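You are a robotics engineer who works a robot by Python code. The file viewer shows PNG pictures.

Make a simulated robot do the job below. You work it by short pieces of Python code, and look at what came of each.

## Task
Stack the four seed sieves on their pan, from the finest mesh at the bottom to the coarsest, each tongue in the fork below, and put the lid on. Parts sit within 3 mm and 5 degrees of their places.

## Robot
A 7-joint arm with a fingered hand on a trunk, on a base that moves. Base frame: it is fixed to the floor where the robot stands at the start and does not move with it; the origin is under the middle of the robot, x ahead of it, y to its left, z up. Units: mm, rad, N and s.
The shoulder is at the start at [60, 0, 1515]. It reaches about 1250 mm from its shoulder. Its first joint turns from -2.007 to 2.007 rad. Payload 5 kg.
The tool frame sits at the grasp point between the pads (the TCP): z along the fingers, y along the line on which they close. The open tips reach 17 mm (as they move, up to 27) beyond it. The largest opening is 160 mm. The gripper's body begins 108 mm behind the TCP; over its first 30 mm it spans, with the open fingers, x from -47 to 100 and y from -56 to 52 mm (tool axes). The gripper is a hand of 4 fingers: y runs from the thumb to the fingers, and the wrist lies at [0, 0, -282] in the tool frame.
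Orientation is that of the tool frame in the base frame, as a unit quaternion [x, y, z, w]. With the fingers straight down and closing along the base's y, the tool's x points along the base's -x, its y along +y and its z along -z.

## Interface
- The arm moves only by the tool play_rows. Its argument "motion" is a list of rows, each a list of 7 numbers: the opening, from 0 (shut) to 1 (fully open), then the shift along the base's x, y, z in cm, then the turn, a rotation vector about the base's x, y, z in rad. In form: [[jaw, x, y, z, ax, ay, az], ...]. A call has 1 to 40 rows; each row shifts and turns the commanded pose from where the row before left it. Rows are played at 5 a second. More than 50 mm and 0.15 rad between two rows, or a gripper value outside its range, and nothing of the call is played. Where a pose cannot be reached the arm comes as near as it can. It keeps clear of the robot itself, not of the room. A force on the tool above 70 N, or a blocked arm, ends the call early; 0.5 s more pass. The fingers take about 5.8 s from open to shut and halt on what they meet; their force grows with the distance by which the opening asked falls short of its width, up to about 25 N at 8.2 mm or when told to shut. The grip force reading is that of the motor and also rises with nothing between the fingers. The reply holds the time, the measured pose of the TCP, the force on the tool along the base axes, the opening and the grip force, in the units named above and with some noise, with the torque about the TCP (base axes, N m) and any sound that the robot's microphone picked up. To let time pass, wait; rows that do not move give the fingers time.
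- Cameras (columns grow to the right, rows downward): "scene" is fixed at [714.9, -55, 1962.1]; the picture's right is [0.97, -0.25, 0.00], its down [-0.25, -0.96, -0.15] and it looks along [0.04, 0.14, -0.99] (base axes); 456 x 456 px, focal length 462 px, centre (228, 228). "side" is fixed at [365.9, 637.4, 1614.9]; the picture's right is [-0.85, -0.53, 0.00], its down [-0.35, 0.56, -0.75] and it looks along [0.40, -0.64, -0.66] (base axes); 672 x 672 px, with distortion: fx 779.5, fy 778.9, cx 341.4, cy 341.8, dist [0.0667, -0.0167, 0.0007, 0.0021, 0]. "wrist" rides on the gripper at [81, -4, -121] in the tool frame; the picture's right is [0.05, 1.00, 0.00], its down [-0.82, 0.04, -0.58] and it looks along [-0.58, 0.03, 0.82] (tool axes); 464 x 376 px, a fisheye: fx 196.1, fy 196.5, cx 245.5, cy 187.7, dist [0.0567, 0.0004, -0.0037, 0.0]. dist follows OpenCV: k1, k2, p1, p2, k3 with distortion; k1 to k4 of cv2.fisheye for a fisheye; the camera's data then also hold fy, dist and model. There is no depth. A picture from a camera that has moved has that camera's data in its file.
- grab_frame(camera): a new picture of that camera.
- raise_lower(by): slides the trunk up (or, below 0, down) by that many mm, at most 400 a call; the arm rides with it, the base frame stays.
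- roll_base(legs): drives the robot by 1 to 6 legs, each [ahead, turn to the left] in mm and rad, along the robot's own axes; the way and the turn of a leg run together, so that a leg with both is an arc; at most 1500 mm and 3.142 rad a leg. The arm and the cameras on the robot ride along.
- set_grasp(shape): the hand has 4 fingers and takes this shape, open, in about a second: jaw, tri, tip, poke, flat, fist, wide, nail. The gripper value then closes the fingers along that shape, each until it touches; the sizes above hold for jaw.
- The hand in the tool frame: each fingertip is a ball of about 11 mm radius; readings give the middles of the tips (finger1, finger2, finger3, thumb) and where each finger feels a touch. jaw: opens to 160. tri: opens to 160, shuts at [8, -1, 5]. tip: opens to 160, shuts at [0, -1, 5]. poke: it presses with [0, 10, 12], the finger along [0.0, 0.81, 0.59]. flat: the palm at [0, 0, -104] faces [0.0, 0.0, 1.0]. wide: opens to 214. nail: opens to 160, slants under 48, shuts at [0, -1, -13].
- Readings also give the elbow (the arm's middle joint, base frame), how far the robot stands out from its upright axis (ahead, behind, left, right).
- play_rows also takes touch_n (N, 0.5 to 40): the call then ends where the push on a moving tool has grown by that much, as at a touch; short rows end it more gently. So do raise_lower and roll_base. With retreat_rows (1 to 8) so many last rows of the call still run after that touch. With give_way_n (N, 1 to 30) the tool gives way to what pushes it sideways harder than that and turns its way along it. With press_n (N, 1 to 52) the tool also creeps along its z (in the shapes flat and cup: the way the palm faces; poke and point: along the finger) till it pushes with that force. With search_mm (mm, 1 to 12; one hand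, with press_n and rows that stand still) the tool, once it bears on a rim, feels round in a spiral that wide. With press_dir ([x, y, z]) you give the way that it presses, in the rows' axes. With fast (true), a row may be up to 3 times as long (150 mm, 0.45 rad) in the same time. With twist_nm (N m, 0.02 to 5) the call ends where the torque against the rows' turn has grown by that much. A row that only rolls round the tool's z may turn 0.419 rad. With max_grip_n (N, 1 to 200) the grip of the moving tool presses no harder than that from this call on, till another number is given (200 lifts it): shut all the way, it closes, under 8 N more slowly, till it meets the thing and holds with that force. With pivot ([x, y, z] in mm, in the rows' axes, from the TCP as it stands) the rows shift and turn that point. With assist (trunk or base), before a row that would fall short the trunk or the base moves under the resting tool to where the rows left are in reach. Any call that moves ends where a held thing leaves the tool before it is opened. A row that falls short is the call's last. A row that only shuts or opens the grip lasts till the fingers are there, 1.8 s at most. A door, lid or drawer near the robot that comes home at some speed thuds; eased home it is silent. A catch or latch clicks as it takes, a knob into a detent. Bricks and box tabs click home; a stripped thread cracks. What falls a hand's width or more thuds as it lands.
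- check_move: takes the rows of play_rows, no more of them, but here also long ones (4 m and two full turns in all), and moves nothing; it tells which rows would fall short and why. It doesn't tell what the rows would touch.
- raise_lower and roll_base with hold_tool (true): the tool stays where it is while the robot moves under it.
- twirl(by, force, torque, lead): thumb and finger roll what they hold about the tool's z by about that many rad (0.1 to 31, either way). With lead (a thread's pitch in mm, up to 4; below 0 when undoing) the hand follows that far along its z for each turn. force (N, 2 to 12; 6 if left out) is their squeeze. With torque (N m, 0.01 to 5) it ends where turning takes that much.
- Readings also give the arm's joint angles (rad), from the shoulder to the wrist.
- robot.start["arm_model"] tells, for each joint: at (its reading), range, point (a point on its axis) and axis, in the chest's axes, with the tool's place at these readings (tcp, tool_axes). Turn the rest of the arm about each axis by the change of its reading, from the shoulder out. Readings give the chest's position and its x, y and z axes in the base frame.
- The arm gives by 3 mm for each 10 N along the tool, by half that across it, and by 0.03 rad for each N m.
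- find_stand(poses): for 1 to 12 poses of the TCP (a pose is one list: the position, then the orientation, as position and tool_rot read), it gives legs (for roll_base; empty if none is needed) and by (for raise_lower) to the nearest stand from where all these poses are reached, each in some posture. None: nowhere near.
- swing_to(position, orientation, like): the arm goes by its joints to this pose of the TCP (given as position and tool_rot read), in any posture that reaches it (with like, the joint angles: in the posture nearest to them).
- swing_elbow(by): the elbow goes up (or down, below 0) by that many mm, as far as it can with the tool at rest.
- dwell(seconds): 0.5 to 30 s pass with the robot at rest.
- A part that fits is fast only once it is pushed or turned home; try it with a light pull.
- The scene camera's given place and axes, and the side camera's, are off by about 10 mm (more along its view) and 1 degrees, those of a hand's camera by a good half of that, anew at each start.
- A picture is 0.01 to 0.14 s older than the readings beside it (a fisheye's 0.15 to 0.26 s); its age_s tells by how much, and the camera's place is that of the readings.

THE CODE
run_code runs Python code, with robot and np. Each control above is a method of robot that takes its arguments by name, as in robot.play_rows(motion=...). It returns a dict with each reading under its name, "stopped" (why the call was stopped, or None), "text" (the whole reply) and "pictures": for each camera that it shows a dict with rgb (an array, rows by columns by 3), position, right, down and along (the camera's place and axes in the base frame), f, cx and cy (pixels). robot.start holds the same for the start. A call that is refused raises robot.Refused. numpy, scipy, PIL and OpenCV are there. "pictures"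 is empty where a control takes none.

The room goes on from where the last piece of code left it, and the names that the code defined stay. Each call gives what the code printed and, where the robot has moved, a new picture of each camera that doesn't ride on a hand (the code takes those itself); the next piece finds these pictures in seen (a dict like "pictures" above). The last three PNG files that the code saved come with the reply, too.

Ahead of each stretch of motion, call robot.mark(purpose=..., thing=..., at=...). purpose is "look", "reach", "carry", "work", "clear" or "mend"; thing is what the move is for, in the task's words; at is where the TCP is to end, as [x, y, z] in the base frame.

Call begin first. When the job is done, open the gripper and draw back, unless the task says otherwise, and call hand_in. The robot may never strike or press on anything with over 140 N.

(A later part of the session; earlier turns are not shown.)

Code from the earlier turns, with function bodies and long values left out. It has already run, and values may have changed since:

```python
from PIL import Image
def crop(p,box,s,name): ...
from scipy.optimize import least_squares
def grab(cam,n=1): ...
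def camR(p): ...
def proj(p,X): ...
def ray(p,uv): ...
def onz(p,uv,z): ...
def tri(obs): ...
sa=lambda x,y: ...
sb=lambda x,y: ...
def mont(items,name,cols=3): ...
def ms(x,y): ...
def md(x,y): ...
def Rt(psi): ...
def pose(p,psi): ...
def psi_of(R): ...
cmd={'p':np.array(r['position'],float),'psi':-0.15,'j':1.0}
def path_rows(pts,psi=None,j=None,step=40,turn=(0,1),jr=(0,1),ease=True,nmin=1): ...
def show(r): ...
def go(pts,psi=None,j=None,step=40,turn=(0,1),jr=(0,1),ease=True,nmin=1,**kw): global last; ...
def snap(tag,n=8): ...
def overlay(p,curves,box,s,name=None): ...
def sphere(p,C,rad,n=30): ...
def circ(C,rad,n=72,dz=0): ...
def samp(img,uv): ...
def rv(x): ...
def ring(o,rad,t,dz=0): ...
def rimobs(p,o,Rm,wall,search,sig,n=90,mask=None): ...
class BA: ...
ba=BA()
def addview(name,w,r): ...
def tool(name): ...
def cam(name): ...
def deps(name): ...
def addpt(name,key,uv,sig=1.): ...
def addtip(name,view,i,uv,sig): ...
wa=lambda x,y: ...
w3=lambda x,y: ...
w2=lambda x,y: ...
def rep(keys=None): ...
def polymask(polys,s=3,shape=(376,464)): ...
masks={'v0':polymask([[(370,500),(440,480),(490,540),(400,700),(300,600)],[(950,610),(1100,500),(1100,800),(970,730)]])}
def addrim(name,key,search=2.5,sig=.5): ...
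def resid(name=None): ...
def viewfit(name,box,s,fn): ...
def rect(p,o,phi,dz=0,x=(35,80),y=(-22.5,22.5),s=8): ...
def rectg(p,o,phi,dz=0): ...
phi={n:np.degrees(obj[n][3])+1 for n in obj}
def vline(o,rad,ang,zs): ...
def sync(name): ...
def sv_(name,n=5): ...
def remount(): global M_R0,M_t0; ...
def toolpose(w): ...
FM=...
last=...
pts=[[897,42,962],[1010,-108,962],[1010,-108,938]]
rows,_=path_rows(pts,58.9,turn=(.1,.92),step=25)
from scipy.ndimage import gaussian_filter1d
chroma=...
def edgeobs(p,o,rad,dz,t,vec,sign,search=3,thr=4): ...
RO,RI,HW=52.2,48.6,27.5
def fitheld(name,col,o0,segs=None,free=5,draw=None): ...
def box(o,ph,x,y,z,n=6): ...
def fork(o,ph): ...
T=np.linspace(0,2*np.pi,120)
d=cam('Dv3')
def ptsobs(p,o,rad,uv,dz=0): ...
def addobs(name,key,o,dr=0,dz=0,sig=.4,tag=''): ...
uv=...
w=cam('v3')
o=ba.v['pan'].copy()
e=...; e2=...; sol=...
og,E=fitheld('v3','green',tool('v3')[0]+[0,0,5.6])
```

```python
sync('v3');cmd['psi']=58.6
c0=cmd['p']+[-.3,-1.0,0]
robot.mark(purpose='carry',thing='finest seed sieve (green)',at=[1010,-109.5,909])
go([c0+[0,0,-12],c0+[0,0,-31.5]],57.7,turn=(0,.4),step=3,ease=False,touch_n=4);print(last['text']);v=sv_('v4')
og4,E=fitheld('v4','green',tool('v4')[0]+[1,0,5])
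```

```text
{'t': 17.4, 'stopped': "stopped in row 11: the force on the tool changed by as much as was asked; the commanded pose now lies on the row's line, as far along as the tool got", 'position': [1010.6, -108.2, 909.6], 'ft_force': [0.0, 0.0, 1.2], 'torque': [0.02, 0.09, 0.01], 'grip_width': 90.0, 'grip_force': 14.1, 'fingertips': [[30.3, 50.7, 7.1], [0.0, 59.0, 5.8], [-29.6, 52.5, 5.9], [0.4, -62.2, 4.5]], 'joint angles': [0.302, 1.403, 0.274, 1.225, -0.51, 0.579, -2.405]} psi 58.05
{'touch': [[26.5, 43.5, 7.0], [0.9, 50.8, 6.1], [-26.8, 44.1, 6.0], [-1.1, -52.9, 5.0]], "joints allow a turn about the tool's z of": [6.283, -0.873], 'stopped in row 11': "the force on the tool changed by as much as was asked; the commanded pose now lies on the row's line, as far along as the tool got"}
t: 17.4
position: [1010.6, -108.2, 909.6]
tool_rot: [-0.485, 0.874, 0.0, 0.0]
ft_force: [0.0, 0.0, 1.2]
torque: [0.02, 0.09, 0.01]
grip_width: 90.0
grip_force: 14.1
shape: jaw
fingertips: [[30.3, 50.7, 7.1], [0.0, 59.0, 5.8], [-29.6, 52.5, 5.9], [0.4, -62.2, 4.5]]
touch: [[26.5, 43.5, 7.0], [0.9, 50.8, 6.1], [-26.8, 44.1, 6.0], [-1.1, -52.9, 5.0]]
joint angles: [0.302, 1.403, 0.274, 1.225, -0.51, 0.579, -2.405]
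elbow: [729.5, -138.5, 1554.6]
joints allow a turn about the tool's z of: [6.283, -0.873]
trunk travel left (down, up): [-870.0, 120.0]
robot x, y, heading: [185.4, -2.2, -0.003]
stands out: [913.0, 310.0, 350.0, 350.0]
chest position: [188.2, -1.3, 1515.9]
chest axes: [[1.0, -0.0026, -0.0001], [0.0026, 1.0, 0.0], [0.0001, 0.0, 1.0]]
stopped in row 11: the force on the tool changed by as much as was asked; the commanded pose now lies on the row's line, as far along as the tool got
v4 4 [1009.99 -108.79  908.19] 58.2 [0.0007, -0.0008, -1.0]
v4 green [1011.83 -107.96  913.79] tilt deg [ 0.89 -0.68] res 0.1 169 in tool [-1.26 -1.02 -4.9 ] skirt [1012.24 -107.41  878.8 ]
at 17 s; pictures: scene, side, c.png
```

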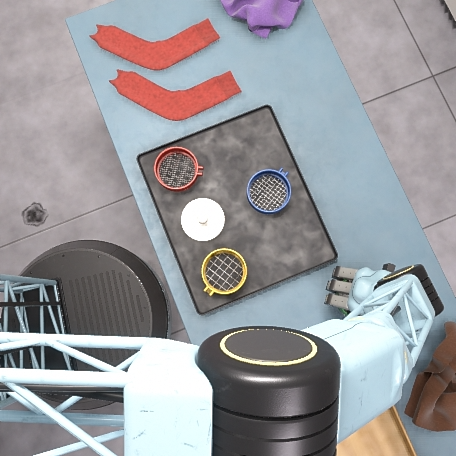

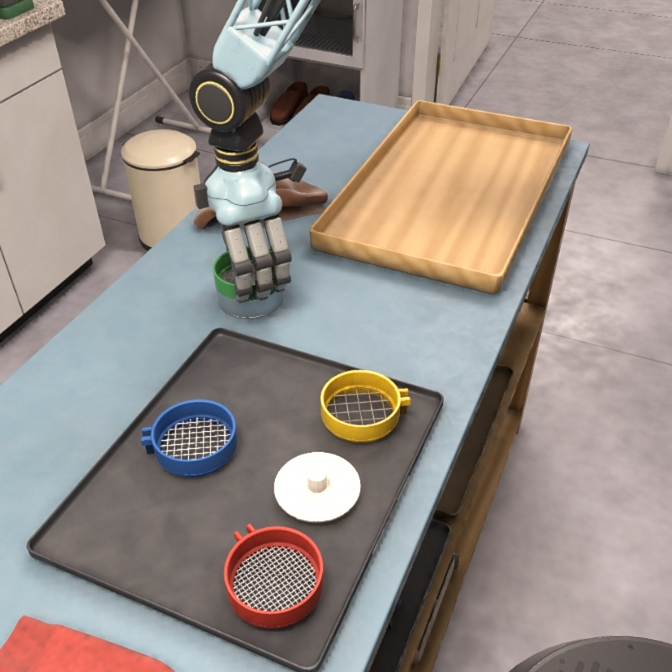

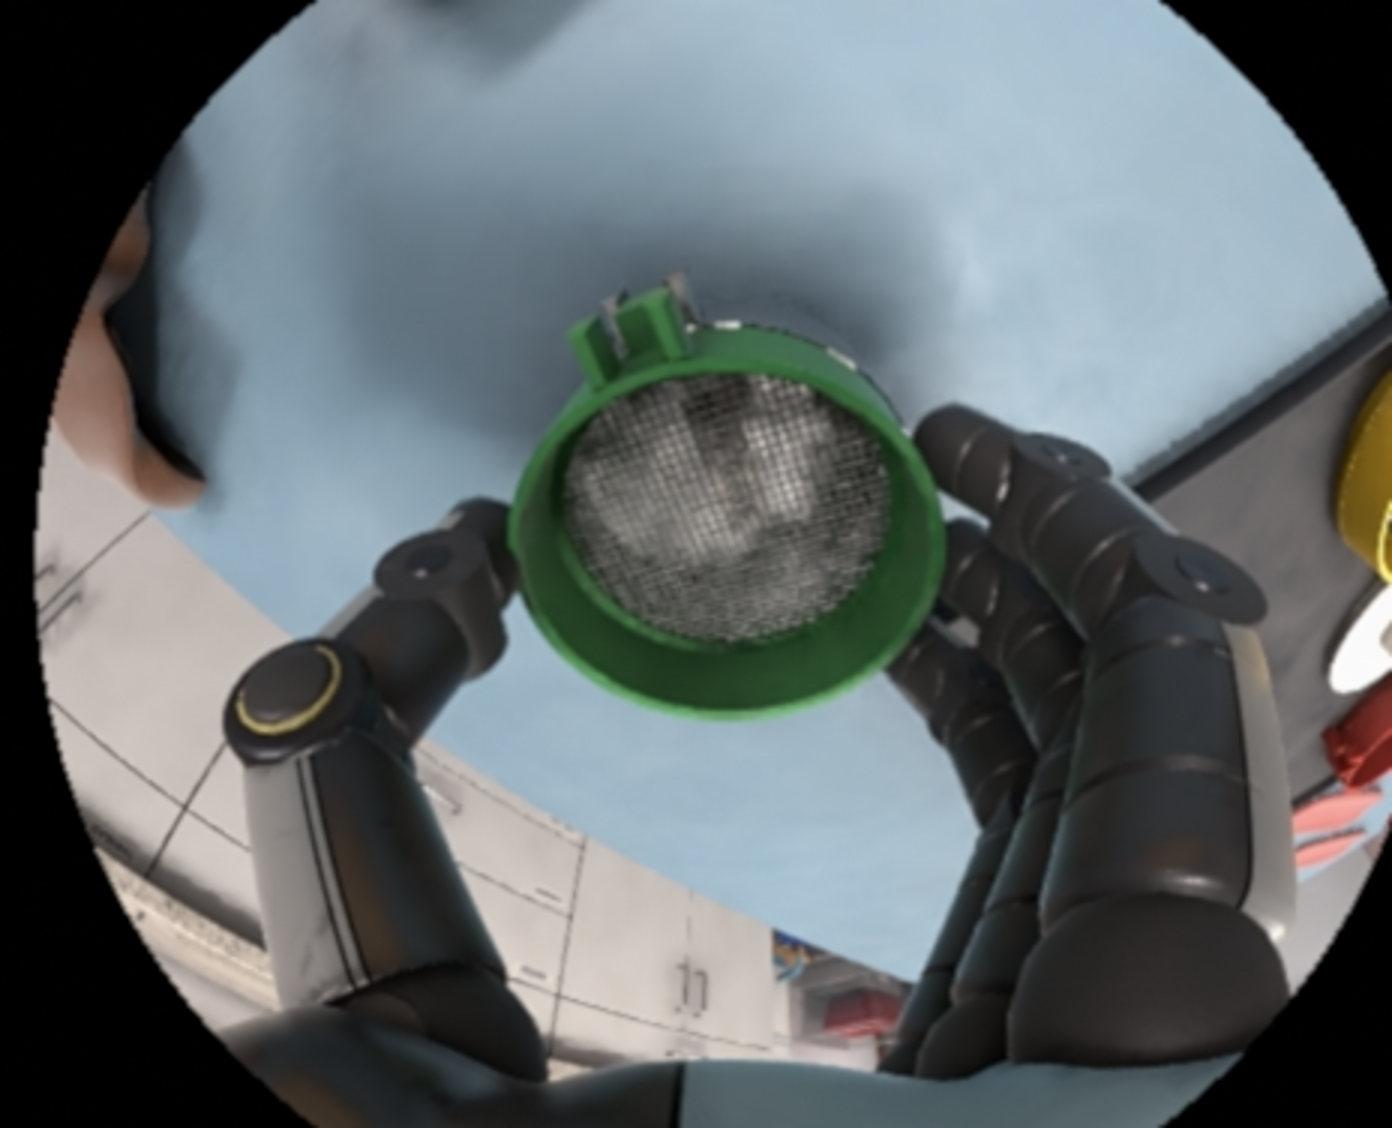

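```python
robot.mark(purpose='clear',thing='finest seed sieve (green)',at=[1010,-108,909])
last=robot.play_rows(motion=[[0.79,0,0,0,0,0,0]]);cmd['j']=0.79;show(last);v=sv_('v5')
og5,E=fitheld('v5','green',og4)
sync('v5');cmd['psi']=psi_of(tool('v5')[1])
robot.mark(purpose='reach',thing='second finest seed sieve (red)',at=[673,285,925])
go([cmd['p']+[0,0,62],[673,285.4,971],[673,285.4,925]],-5,turn=(.1,.9),step=42);v=sv_('v6')
```

```text
{'t': 19.1, 'stopped': None, 'position': [1010.6, -108.3, 909.4], 'ft_force': [-0.6, 0.4, -0.2], 'torque': [0.0, -0.01, -0.01], 'grip_width': 126.9, 'grip_force': 0.2, 'fingertips': [[30.2, 73.1, 7.0], [-0.4, 74.2, 7.0], [-30.0, 73.0, 6.8], [-0.7, -76.2, 3.0]], 'joint angles': [0.3, 1.403, 0.272, 1.227, -0.511, 0.576, -2.403]} psi 58.05
{'mean force': [0.2, -0.02, 0.36], "joints allow a turn about the tool's z of": [6.283, -0.873]}
v5 5 [1009.98 -108.84  908.02] 58.21 [0.0023, -0.0012, -1.0]
v5 green [1012.11 -107.98  913.66] tilt deg [ 1.22 -0.49] res 0.19 169 in tool [-1.46 -1.24 -4.94] skirt [1012.41 -107.23  878.67]
{'t': 23.2, 'stopped': None, 'position': [673.1, 285.2, 925.3], 'ft_force': [-0.2, -0.6, -0.3], 'torque': [-0.01, 0.01, 0.01], 'grip_width': 126.9, 'grip_force': 0.0, 'fingertips': [[30.2, 73.1, 7.0], [-0.4, 74.2, 7.0], [-30.0, 73.0, 6.8], [-0.7, -76.2, 3.0]], 'joint angles': [-0.597, 1.173, 0.0, 1.988, 0.147, -0.021, -1.037]} psi -4.93
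{"joints allow a turn about the tool's z of": [5.76, -3.665]}
v6 6 [672.71 285.49 923.79] -5.01 [0.0032, -0.0036, -1.0]
at 23 s; pictures: scene, side, c.png
```

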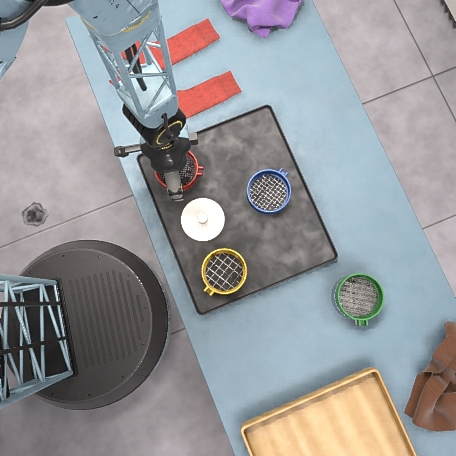

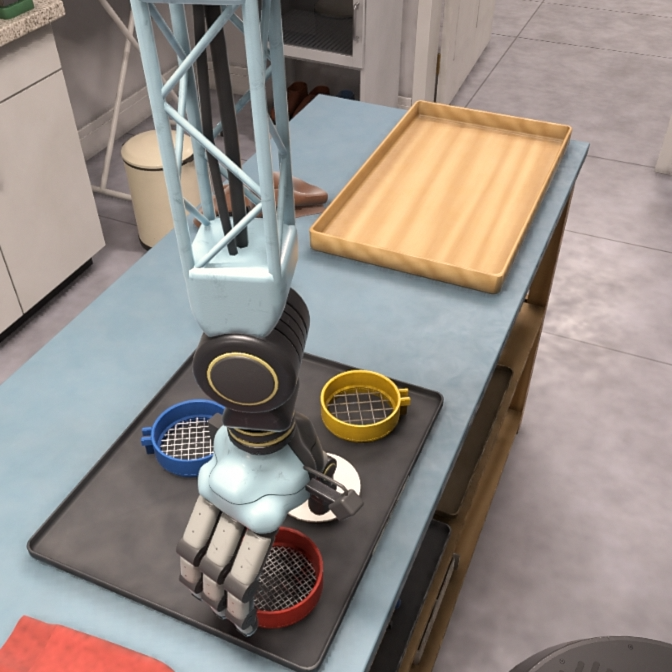

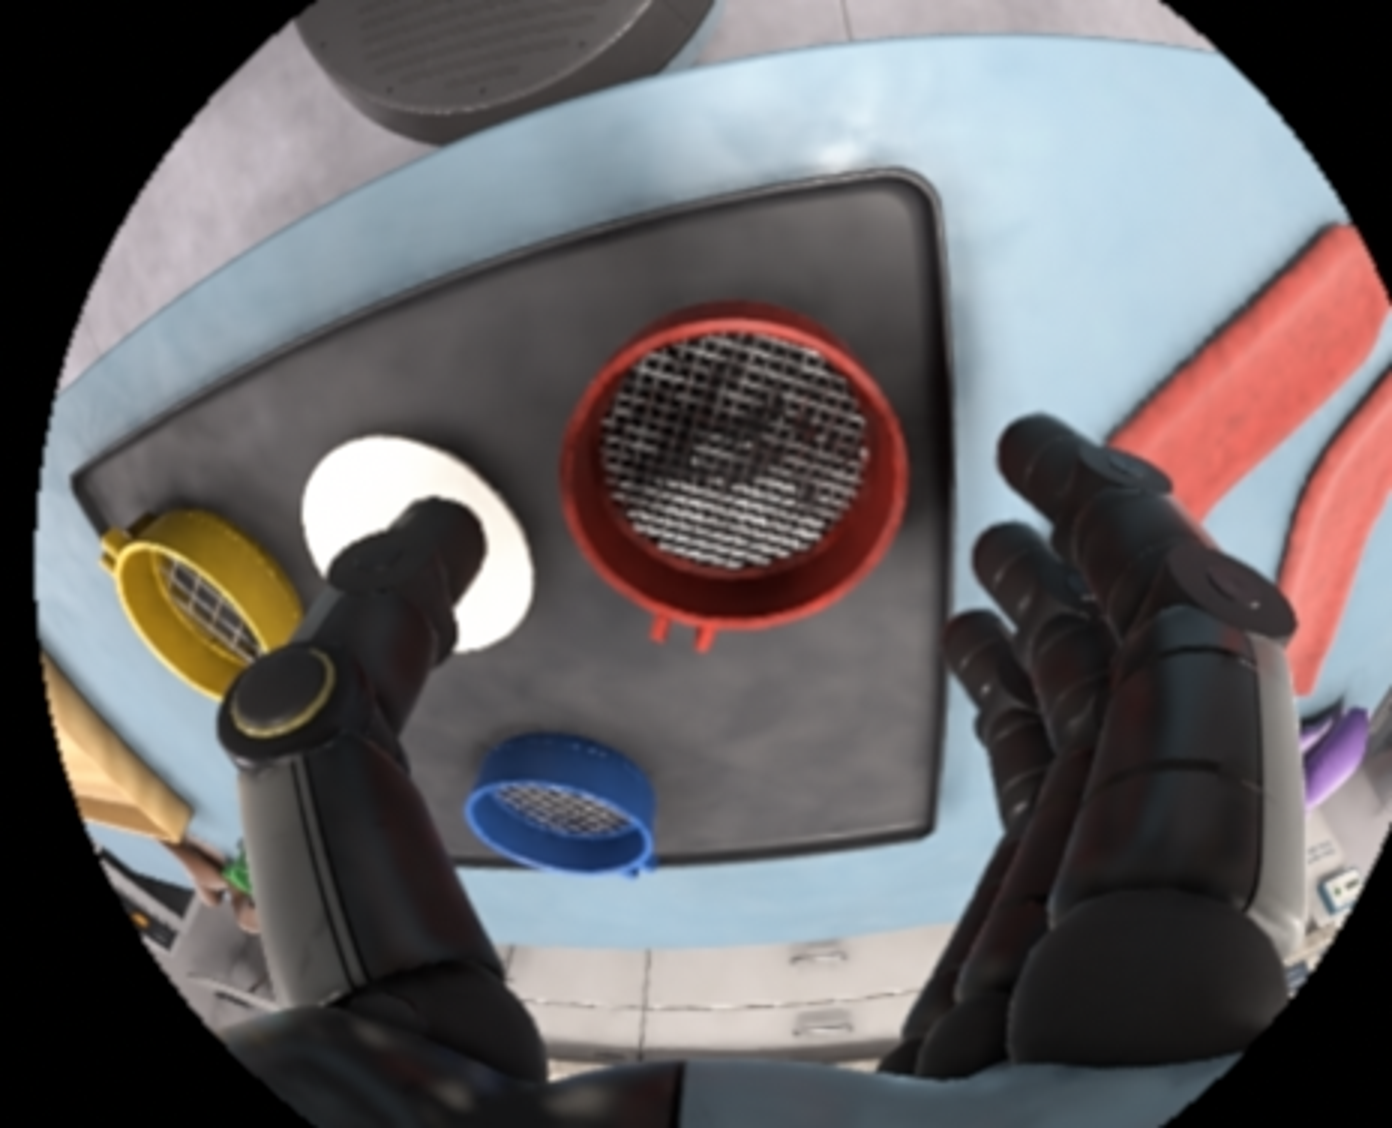

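```python
remount();masks['v6']=FM
def addedge(name,key,col,segs=None,sig=.5,search=3):
    p=cam(name);th=np.radians(psi_of(tool(name)[1])+180)
    for i,(r_,dz,(a,b),sg) in enumerate(segs):
        e=edgeobs(p,ba.v[key],r_,dz,th+np.radians(np.arange(a,b,4.)),chroma[col],sg,search);addobs(name,key,e,r_-50.4,dz,sig,'e%d'%i)
def mk(name,segs):
    th=np.radians(psi_of(tool(name)[1])+180);return [(r_,dz,th+np.radians(np.arange(a,b,2.)),sg) for r_,dz,(a,b),sg in segs]
def segs_for(delta): return [(RO,0,(58,84),-1),(RO,0,(108,delta-16),-1),(RO,0,(delta+16,300),-1),(RI,0,(-40,40),1),(RO,-HW,(-36,36),-1)]
ba.add('G',og5[:3])
for i in range(2):
    for k in('blue','yellow'): addrim('v6',k,2.5)
    addedge('v6','red','red',segs_for(165))
    addrim('Sv6','G',1.5);addedge('v5','G','green',[(RO,0,(58,300),-1),(RI,0,(-40,40),1),(RO,-HW,(-40,0),-1)])
    ba.solve(its=4)
rep();resid('v6');resid('G')
o6,E=fitheld('v6','red',ba.v['red'],mk('v6',segs_for(165)));print(tool('v6')[0])
print('tray corner',tri([(cam('v6'),w3(925,178)),(cam('S0'),sa(35,165)),(cam('D0'),(312,671))]),tri([(cam('v6'),w3(933,836)),(cam('D0'),(27,549))]))
Image.fromarray(np.hstack([rectg(cam('v6'),ba.v['red'],phi['red']),rectg(cam('v5'),ba.v['G'],phi['pan']),rectg(cam('Sv6'),ba.v['G'],phi['pan']),rectg(cam('v5'),ba.v['G'],phi['pan'],-HW)])).save('b.png')
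```

```text
scene [0.0064, -0.0079, 0.0132, 0.9071, 6.5234, -9.4792] [0.003, 0.003, 0.001, 3.582, 3.571, 1.484]
side [-0.0001, -0.0029, 0.0037, -2.5065, 2.3138, -0.3498] [0.001, 0.001, 0.001, 1.108, 1.046, 1.261]
mount [0.005, -0.0056, 0.0112, 0.6912, 3.2389, 4.9848] [0.001, 0.001, 0.001, 0.293, 0.312, 0.574]
Rm [50.3215] [0.052]
pan [1011.2651, -107.9256, 886.9322] [0.281, 0.288, 0.62]
green [897.9072, 41.7083, 890.6316] [0.233, 0.224, 0.606]
blue [876.6998, 179.7518, 890.5126] [0.299, 0.268, 0.604]
yellow [729.2282, 20.6327, 890.397] [0.281, 0.297, 0.601]
red [675.4761, 285.6619, 890.3395] [0.404, 0.407, 0.607]
lid [708.9902, 154.5792, 863.8993] [1.491, 1.58, 2.483]
G [1011.619, -107.7625, 915.1701] [0.32, 0.293, 0.694]
('rim', 'v6', 'blue') 77 0.21
('rim', 'v6', 'yellow') 63 0.22
('rim', 'v6', 'red', 'e0') 7 0.75
('rim', 'v6', 'red', 'e1') 11 0.13
('rim', 'v6', 'red', 'e2') 30 0.2
('rim', 'v6', 'red', 'e3') 20 0.22
('rim', 'v6', 'red', 'e4') 15 0.2
('rim', 'Sv6', 'G') 73 0.18
('rim', 'v5', 'G', 'e0') 61 0.42
('rim', 'v5', 'G', 'e1') 20 1.34
('rim', 'v5', 'G', 'e2') 10 0.31
v6 red [675.67 285.89 889.73] tilt deg [-0.57 -0.34] res 0.1 167 in tool [-2.87  0.89 36.24] skirt [675.88 285.54 854.74]
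[672.57 285.41 925.96]
tray corner (array([588.15, 344.12, 861.58]), [array([-0.2,  0.9]), array([-0.5,  0.2]), array([-0.5,  0.1])]) (array([931.46, 398.63, 867.06]), [array([ 0.1, -0.2]), array([ 0. , -0.4])])
at 23 s; pictures: b.png
```

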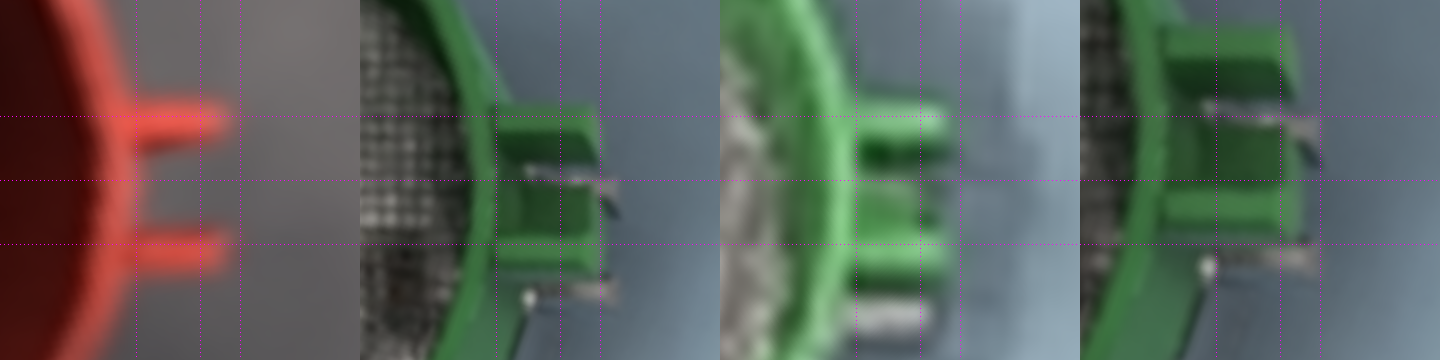

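```python
sync('v6');cmd['psi']=psi_of(tool('v6')[1]);phi['red']=-20.8;phi['G']=-100.6
def grip():
    global last
    last=robot.play_rows(motion=[[0.5,0,0,0,0,0,0]],max_grip_n=14);cmd['j']=0.5;show(last)
    return len(last.get('touch',[]))==4 and last['grip_force']>10 and not last['stopped']
robot.mark(purpose='reach',thing='second finest seed sieve (red)',at=[675.5,285.7,885])
go([[675.5,285.7,908],[675.5,285.7,885]],j=0.75,step=12,jr=(0,.8))
if not last['stopped'] and np.linalg.norm(last['ft_force'])<3 and grip():
    v=sv_('v7');o7,E=fitheld('v7','red',ba.v['red'],mk('v7',segs_for(165)))
    robot.mark(purpose='carry',thing='second finest seed sieve (red)',at=[1011.5,-107.5,937])
    go([[675.5,285.7,985],[1011.5,-107.3,990],[1011.5,-107.3,963]],-85,turn=(.12,.9),step=34);v=sv_('v8')
```

```text
{'t': 24.7, 'stopped': None, 'position': [675.9, 286.4, 883.5], 'ft_force': [-0.5, -0.8, 0.4], 'torque': [0.0, -0.02, -0.03], 'grip_width': 120.3, 'grip_force': 0.1, 'fingertips': [[29.8, 71.3, 6.8], [-0.1, 70.8, 7.0], [-30.1, 69.7, 7.1], [-0.1, -73.0, 3.5]], 'joint angles': [-0.59, 1.255, 0.002, 1.922, 0.138, -0.04, -1.031]} psi -4.93
{"joints allow a turn about the tool's z of": [5.76, -4.014]}
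{'t': 26.2, 'stopped': None, 'position': [676.0, 286.2, 883.5], 'ft_force': [0.6, 0.5, 0.0], 'torque': [-0.02, 0.0, -0.01], 'grip_width': 90.8, 'grip_force': 14.0, 'fingertips': [[30.1, 52.5, 6.3], [-0.9, 58.4, 5.7], [-30.4, 51.4, 6.0], [0.7, -61.5, 4.0]], 'joint angles': [-0.59, 1.255, 0.003, 1.923, 0.136, -0.04, -1.031]} psi -4.93
{'mean force': [-0.02, -0.1, 0.15], 'touch': [[25.7, 44.9, 6.1], [0.9, 50.4, 6.1], [-27.0, 43.5, 5.9], [-1.2, -51.6, 3.7]], "joints allow a turn about the tool's z of": [5.76, -4.014]}
v7 7 [676.75 286.08 884.94] -4.88 [0.0046, -0.0029, -1.0]
v7 red [675.75 287.12 891.14] tilt deg [-0.42 -0.29] res 0.1 170 in tool [ 0.67  0.92 -6.92] skirt [675.93 286.86 856.14]
{'t': 31.3, 'stopped': None, 'position': [1011.3, -108.2, 963.6], 'ft_force': [-0.7, 0.4, -0.4], 'torque': [0.03, 0.04, -0.03], 'grip_width': 90.2, 'grip_force': 14.3, 'fingertips': [[29.4, 51.7, 6.8], [-0.9, 58.4, 5.7], [-30.5, 52.1, 6.1], [0.7, -61.5, 4.0]], 'joint angles': [-0.058, 1.316, -0.316, 1.304, 0.552, 0.604, -0.578]} psi -85.22
{'touch': [[24.7, 44.6, 6.8], [-0.6, 51.7, 6.3], [-25.1, 44.9, 5.9], [0.0, -51.9, 4.4]], "joints allow a turn about the tool's z of": [3.84, -3.316]}
v8 8 [1010.69 -107.98  962.24] -85.31 [0.0025, -0.0043, -1.0]
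at 31 s; pictures: scene, side, c.png
```

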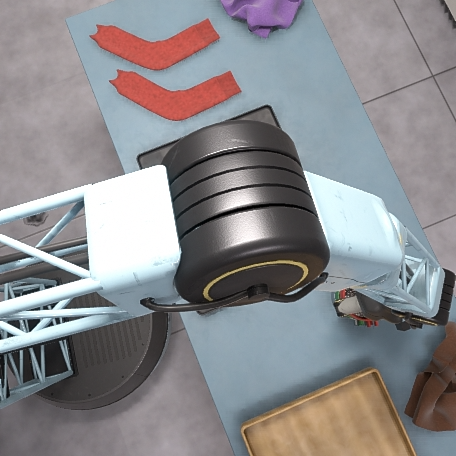

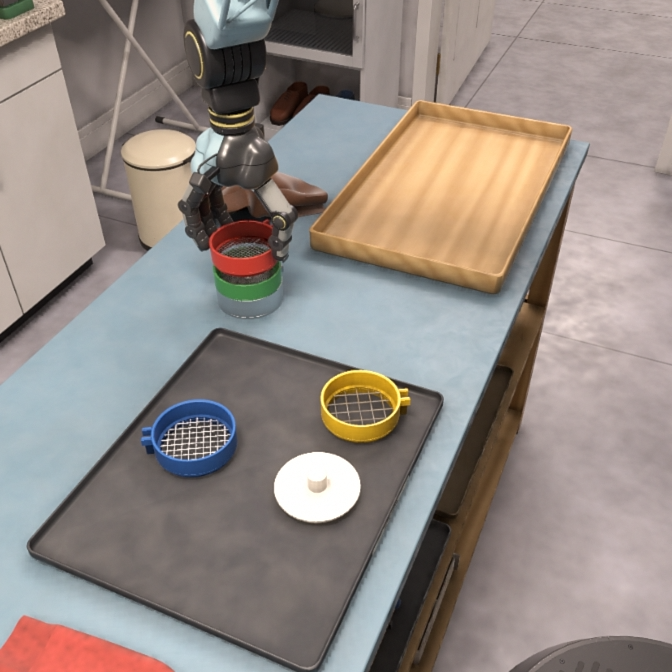

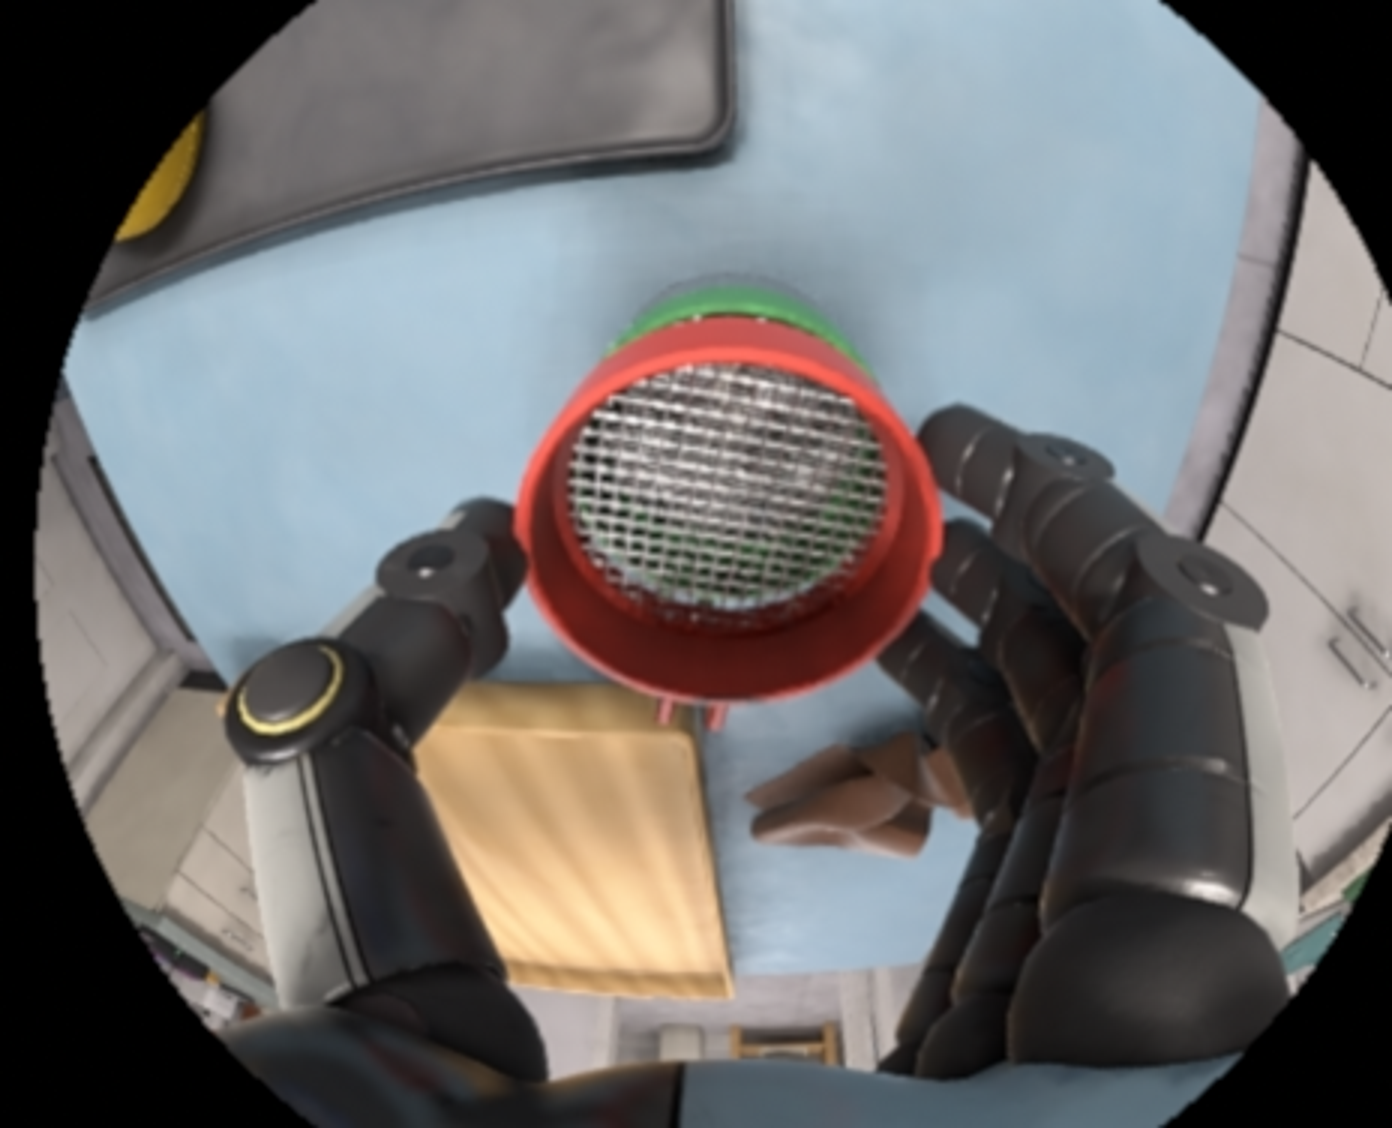

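```python
remount()
def fitside(name,col,o0,segs,free=2):
    p=cam(name);o=np.array(o0,float);th=np.arctan2(*(p['position']-o[:3])[[1,0]])
    for s_ in(2,1.5):
        E=[edgeobs(p,o,r_,dz,th+np.radians(np.arange(a,b,3.)),chroma[col],sg,s_) for r_,dz,(a,b),sg in segs]
        sol=least_squares(lambda x:np.concatenate([((proj(p,ring(np.r_[x,o[free:]],s[0],e[:,0],s[1]))-e[:,1:3])*e[:,3:]).sum(1) for s,e in zip(segs,E)]),o[:free],loss='cauchy',f_scale=.4);o[:free]=sol.x
    print(name,col,o[:3],np.median(abs(sol.fun)).round(2));return o
for i in range(2):
    addedge('v8','G','green',[(RO,-HW,(-48,48),-1),(RI,0,(-20,20),1)]);ba.solve(its=3)
resid('v8');print(ba.v['G'],ba.v['pose_v8'],ba.v['mount'],tool('v8')[0])
o8,E=fitheld('v8','red',tool('v8')[0]+[0,0,7],mk('v8',segs_for(165)))
g8,E2=fitheld('v8','green',ba.v['G'],mk('v8',[(RO,-HW,(-48,48),-1),(RI,0,(-20,20),1)]),free=2)
w=cam('v8');overlay(w,E+E2+[(proj(w,ring(ba.v['G'],r_,T)),(255,0,255)) for r_ in(RO,RI)],(160,75,330,250),6,'a.png')
Image.fromarray(np.vstack([np.hstack([rectg(cam('v7'),o7,phi['red']),rectg(w,o8,phi['G']),rectg(cam('Dv8'),o8,phi['G'])]),np.hstack([rectg(cam('Sv8'),o8,phi['G']),rectg(cam('Sv8'),ba.v['G'],phi['G']),rectg(cam('Sv6'),ba.v['G'],phi['G'])])])).save('b.png')
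d=cam('Dv8');overlay(d,[(proj(d,ring(o8,RO,T[::2],z)),(255,255,0)) for z in(0,-HW)]+[(proj(d,ring(ba.v['G'],RO,T[::2],z)),(255,0,255)) for z in(0,-HW)],(195,210,305,320),9,'c.png');
```

```text
('rim', 'v8', 'G', 'e0') 24 0.29
('rim', 'v8', 'G', 'e1') 10 0.43
[1011.5  -108.06  915.16] [ 0.   -0.    0.    0.1   0.49  0.08] [ 0.01 -0.    0.01  0.83  3.26  4.8 ] [1011.1  -107.61  963.  ]
v8 red [1011.09 -107.63  964.04] tilt deg [0.05 0.99] res 0.11 170 in tool [-0.03 -0.   -1.04] skirt [1010.49 -107.61  929.05]
v8 green [1011.37 -108.16  915.16] tilt deg [0. 0.] res 0.19 68 in tool [-0.38  0.03 47.85] skirt [1011.37 -108.16  880.16]
at 31 s; pictures: a.png, b.png, c.png
```

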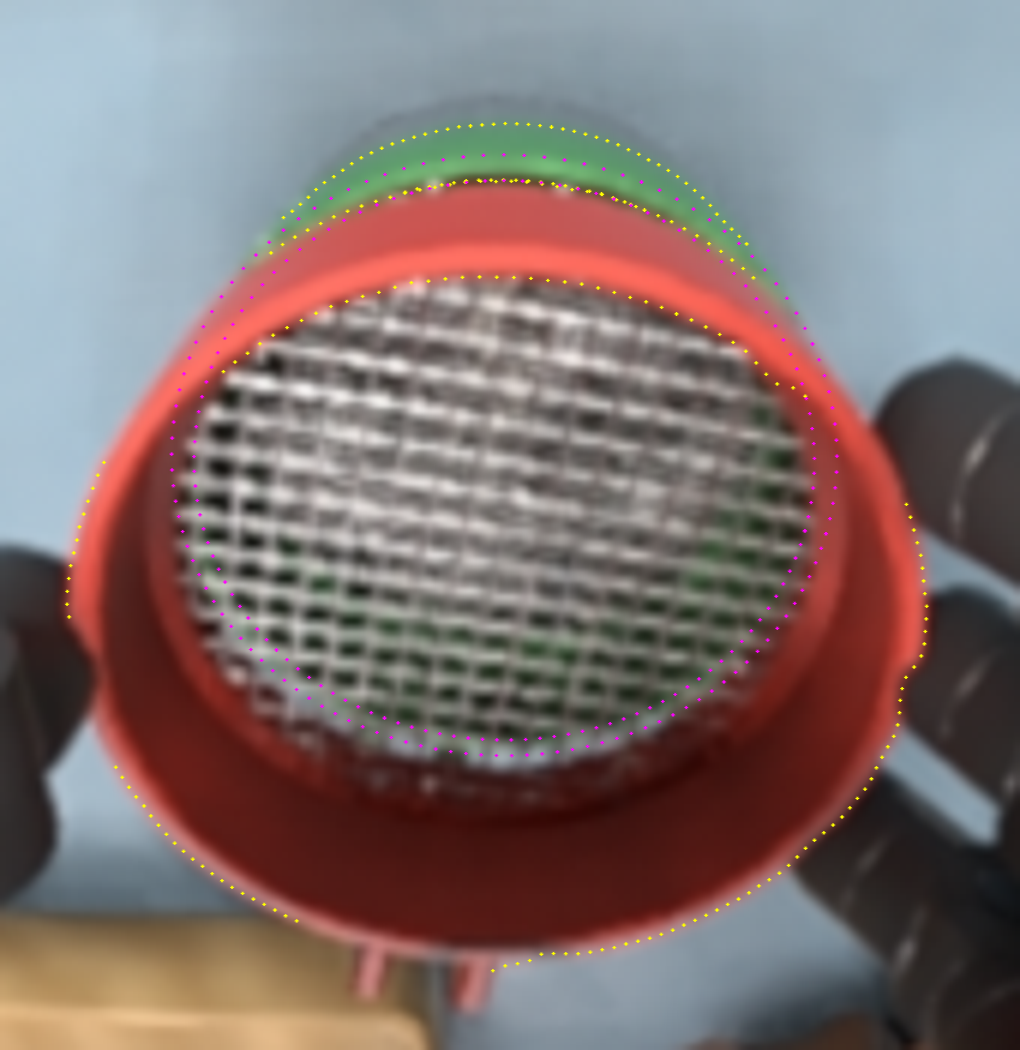

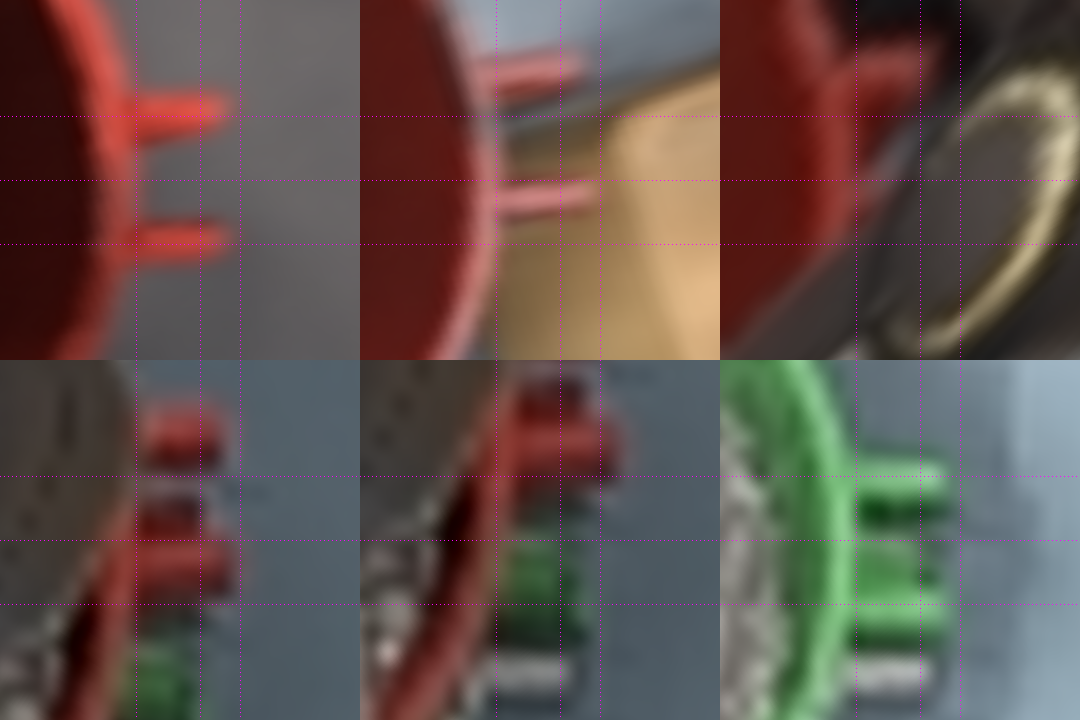

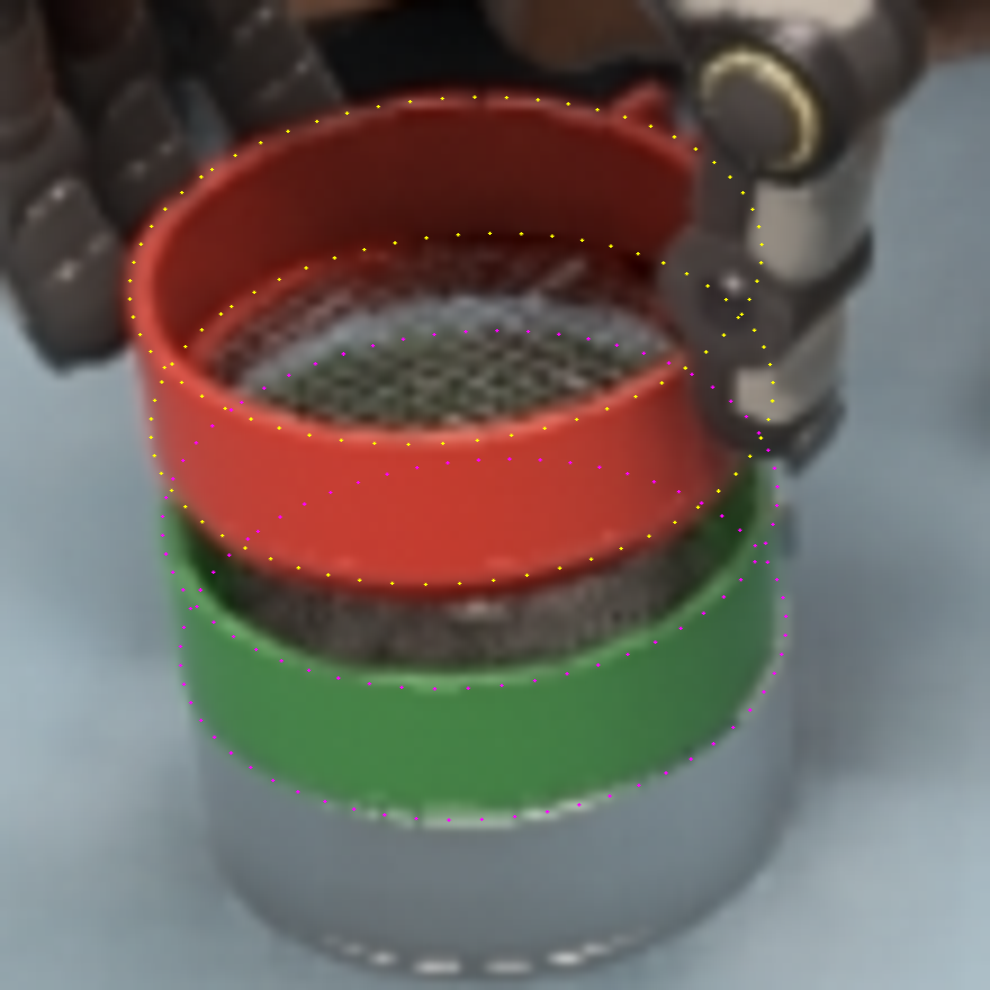

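```python
sync('v8');cmd['psi']=psi_of(tool('v8')[1])
robot.mark(purpose='carry',thing='second finest seed sieve (red)',at=[1012,-108,942])
go([cmd['p']+[.7,-.4,-9]],cmd['psi']-5.7,step=3,nmin=4);v=sv_('v9')
o9,E=fitheld('v9','red',tool('v9')[0]+[0,0,1],mk('v9',segs_for(171)))
g9,E2=fitheld('v9','green',ba.v['G'],mk('v9',[(RO,-HW,(-46,46),-1)]),free=2)
Image.fromarray(np.hstack([rectg(cam('v9'),o9,phi['G']),rectg(cam('Sv9'),o9,phi['G']),rectg(cam('Dv9'),o9,phi['G'])])).save('b.png')
```

```text
{'t': 32.5, 'stopped': None, 'position': [1012.5, -108.2, 954.6], 'ft_force': [-0.8, 0.7, -0.5], 'torque': [-0.01, -0.01, -0.03], 'grip_width': 90.2, 'grip_force': 14.7, 'fingertips': [[29.4, 51.7, 6.8], [-0.9, 58.4, 5.7], [-30.5, 52.1, 6.1], [0.7, -61.5, 4.0]], 'joint angles': [-0.066, 1.333, -0.332, 1.29, 0.581, 0.607, -0.492]} psi -91.13
{'touch': [[25.3, 44.8, 7.1], [-0.1, 51.1, 6.0], [-25.1, 44.9, 5.5], [-0.4, -52.2, 4.4]], "joints allow a turn about the tool's z of": [3.84, -3.491]}
v9 9 [1012.53 -109.1   955.86] -91.01 [0.0022, -0.0038, -1.0]
v9 red [1012.49 -108.67  956.3 ] tilt deg [0.22 1.13] res 0.1 170 in tool [-0.02 -0.02 -1.07] skirt [1011.8  -108.54  921.31]
v9 green [1011.67 -108.41  915.16] tilt deg [0. 0.] res 0.1 46 in tool [ 0.36 -0.95 40.07] skirt [1011.67 -108.41  880.16]
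at 32 s; pictures: scene, side, c.png, b.png
```

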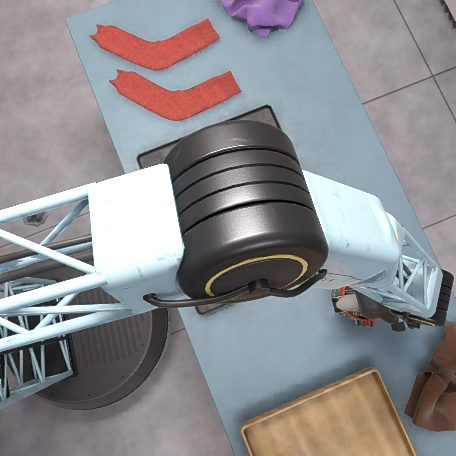

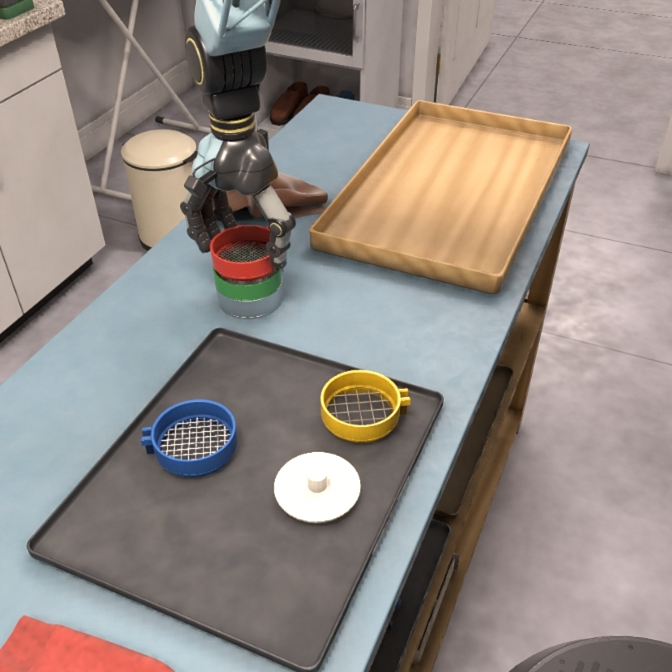

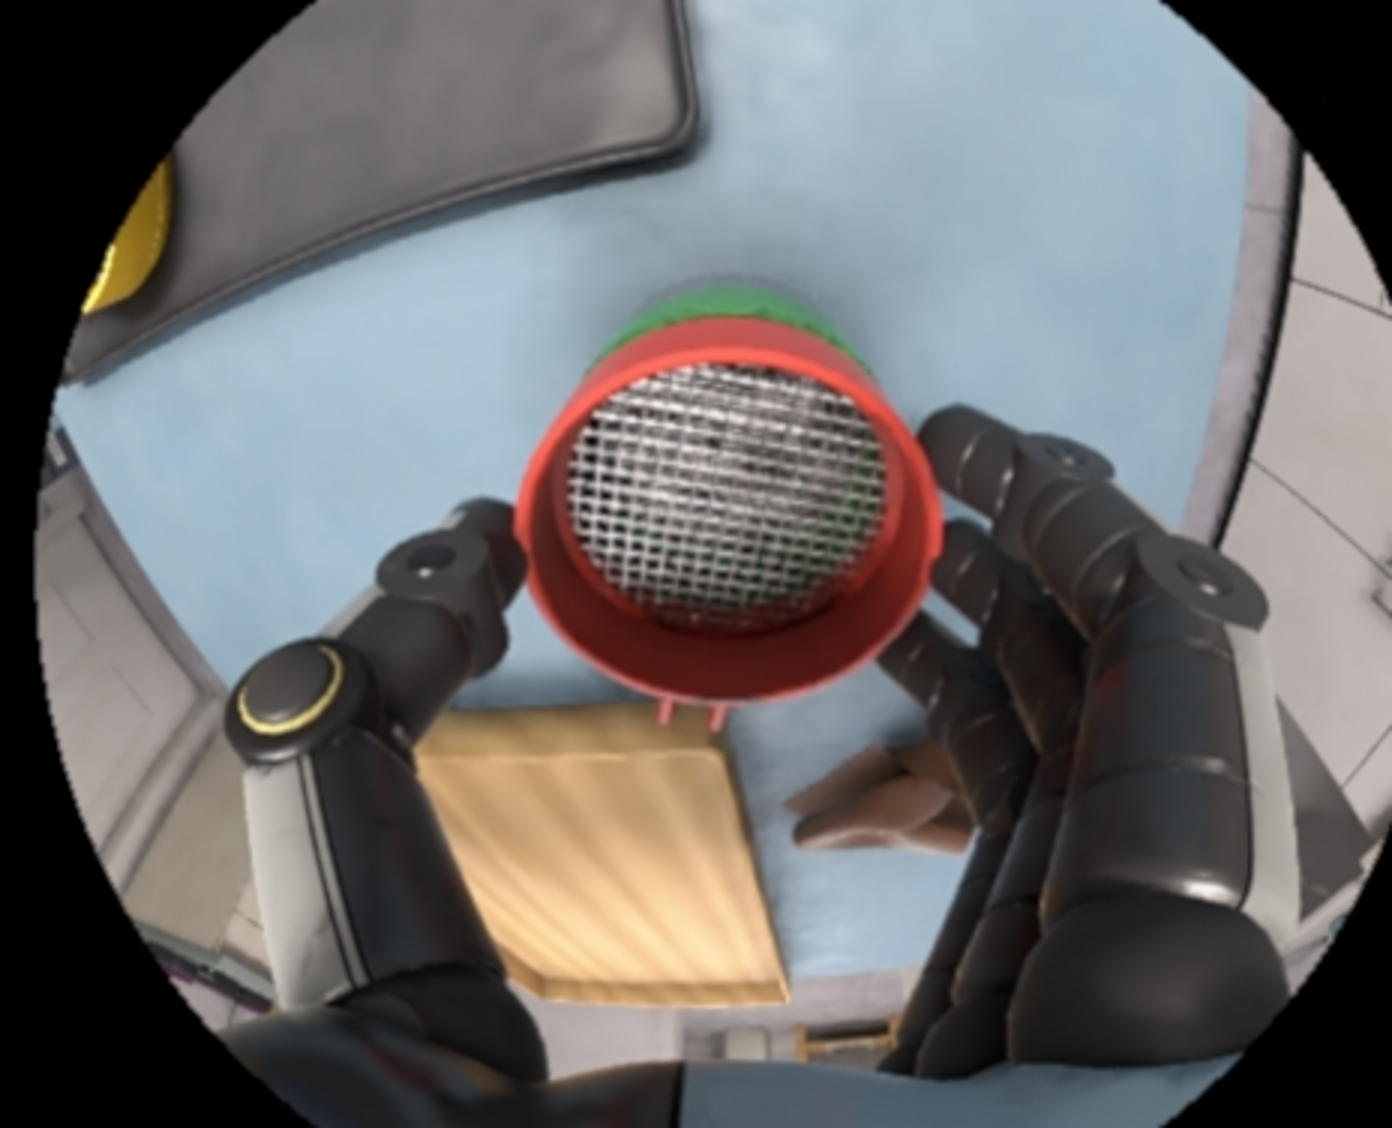

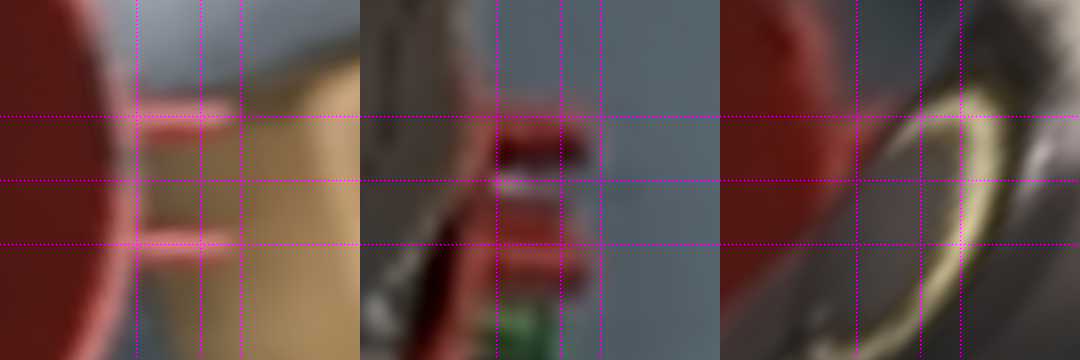

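```python
sync('v9')
robot.mark(purpose='carry',thing='second finest seed sieve (red)',at=[1012,-108.5,942])
go([cmd['p']+[-.1,0,-16]],step=2.5,ease=False,touch_n=4);v=sv_('v10')
o10,E=fitheld('v10','red',tool('v10')[0]+[0,0,1],mk('v10',segs_for(171)))
overlay(cam('Dv10'),[],(195,210,305,320),7,'b.png');
```

```text
{'t': 34.5, 'stopped': "stopped in row 7: the force on the tool changed by as much as was asked; the commanded pose now lies on the row's line, as far along as the tool got", 'position': [1013.5, -107.4, 943.0], 'ft_force': [-0.4, -0.9, 1.2], 'torque': [-0.02, -0.08, -0.03], 'grip_width': 90.0, 'grip_force': 14.3, 'fingertips': [[29.4, 51.7, 6.8], [-0.9, 58.4, 5.7], [-30.5, 50.6, 6.4], [0.7, -61.5, 4.0]], 'joint angles': [-0.061, 1.354, -0.326, 1.272, 0.579, 0.6, -0.49]} psi -91.13
{'touch': [[25.4, 44.8, 7.3], [0.3, 50.7, 6.6], [-24.5, 45.9, 5.3], [0.6, -51.9, 4.1]], "joints allow a turn about the tool's z of": [3.84, -3.491], 'stopped in row 7': "the force on the tool changed by as much as was asked; the commanded pose now lies on the row's line, as far along as the tool got"}
v10 10 [1013.19 -109.24  943.25] -91.13 [0.004, -0.0049, -1.0]
v10 red [1013.17 -108.39  944.15] tilt deg [-0.08  0.83] res 0.1 170 in tool [-0.08 -0.17 -1.03] skirt [1012.66 -108.44  909.15]
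at 34 s; pictures: scene, side, c.png, b.png
```

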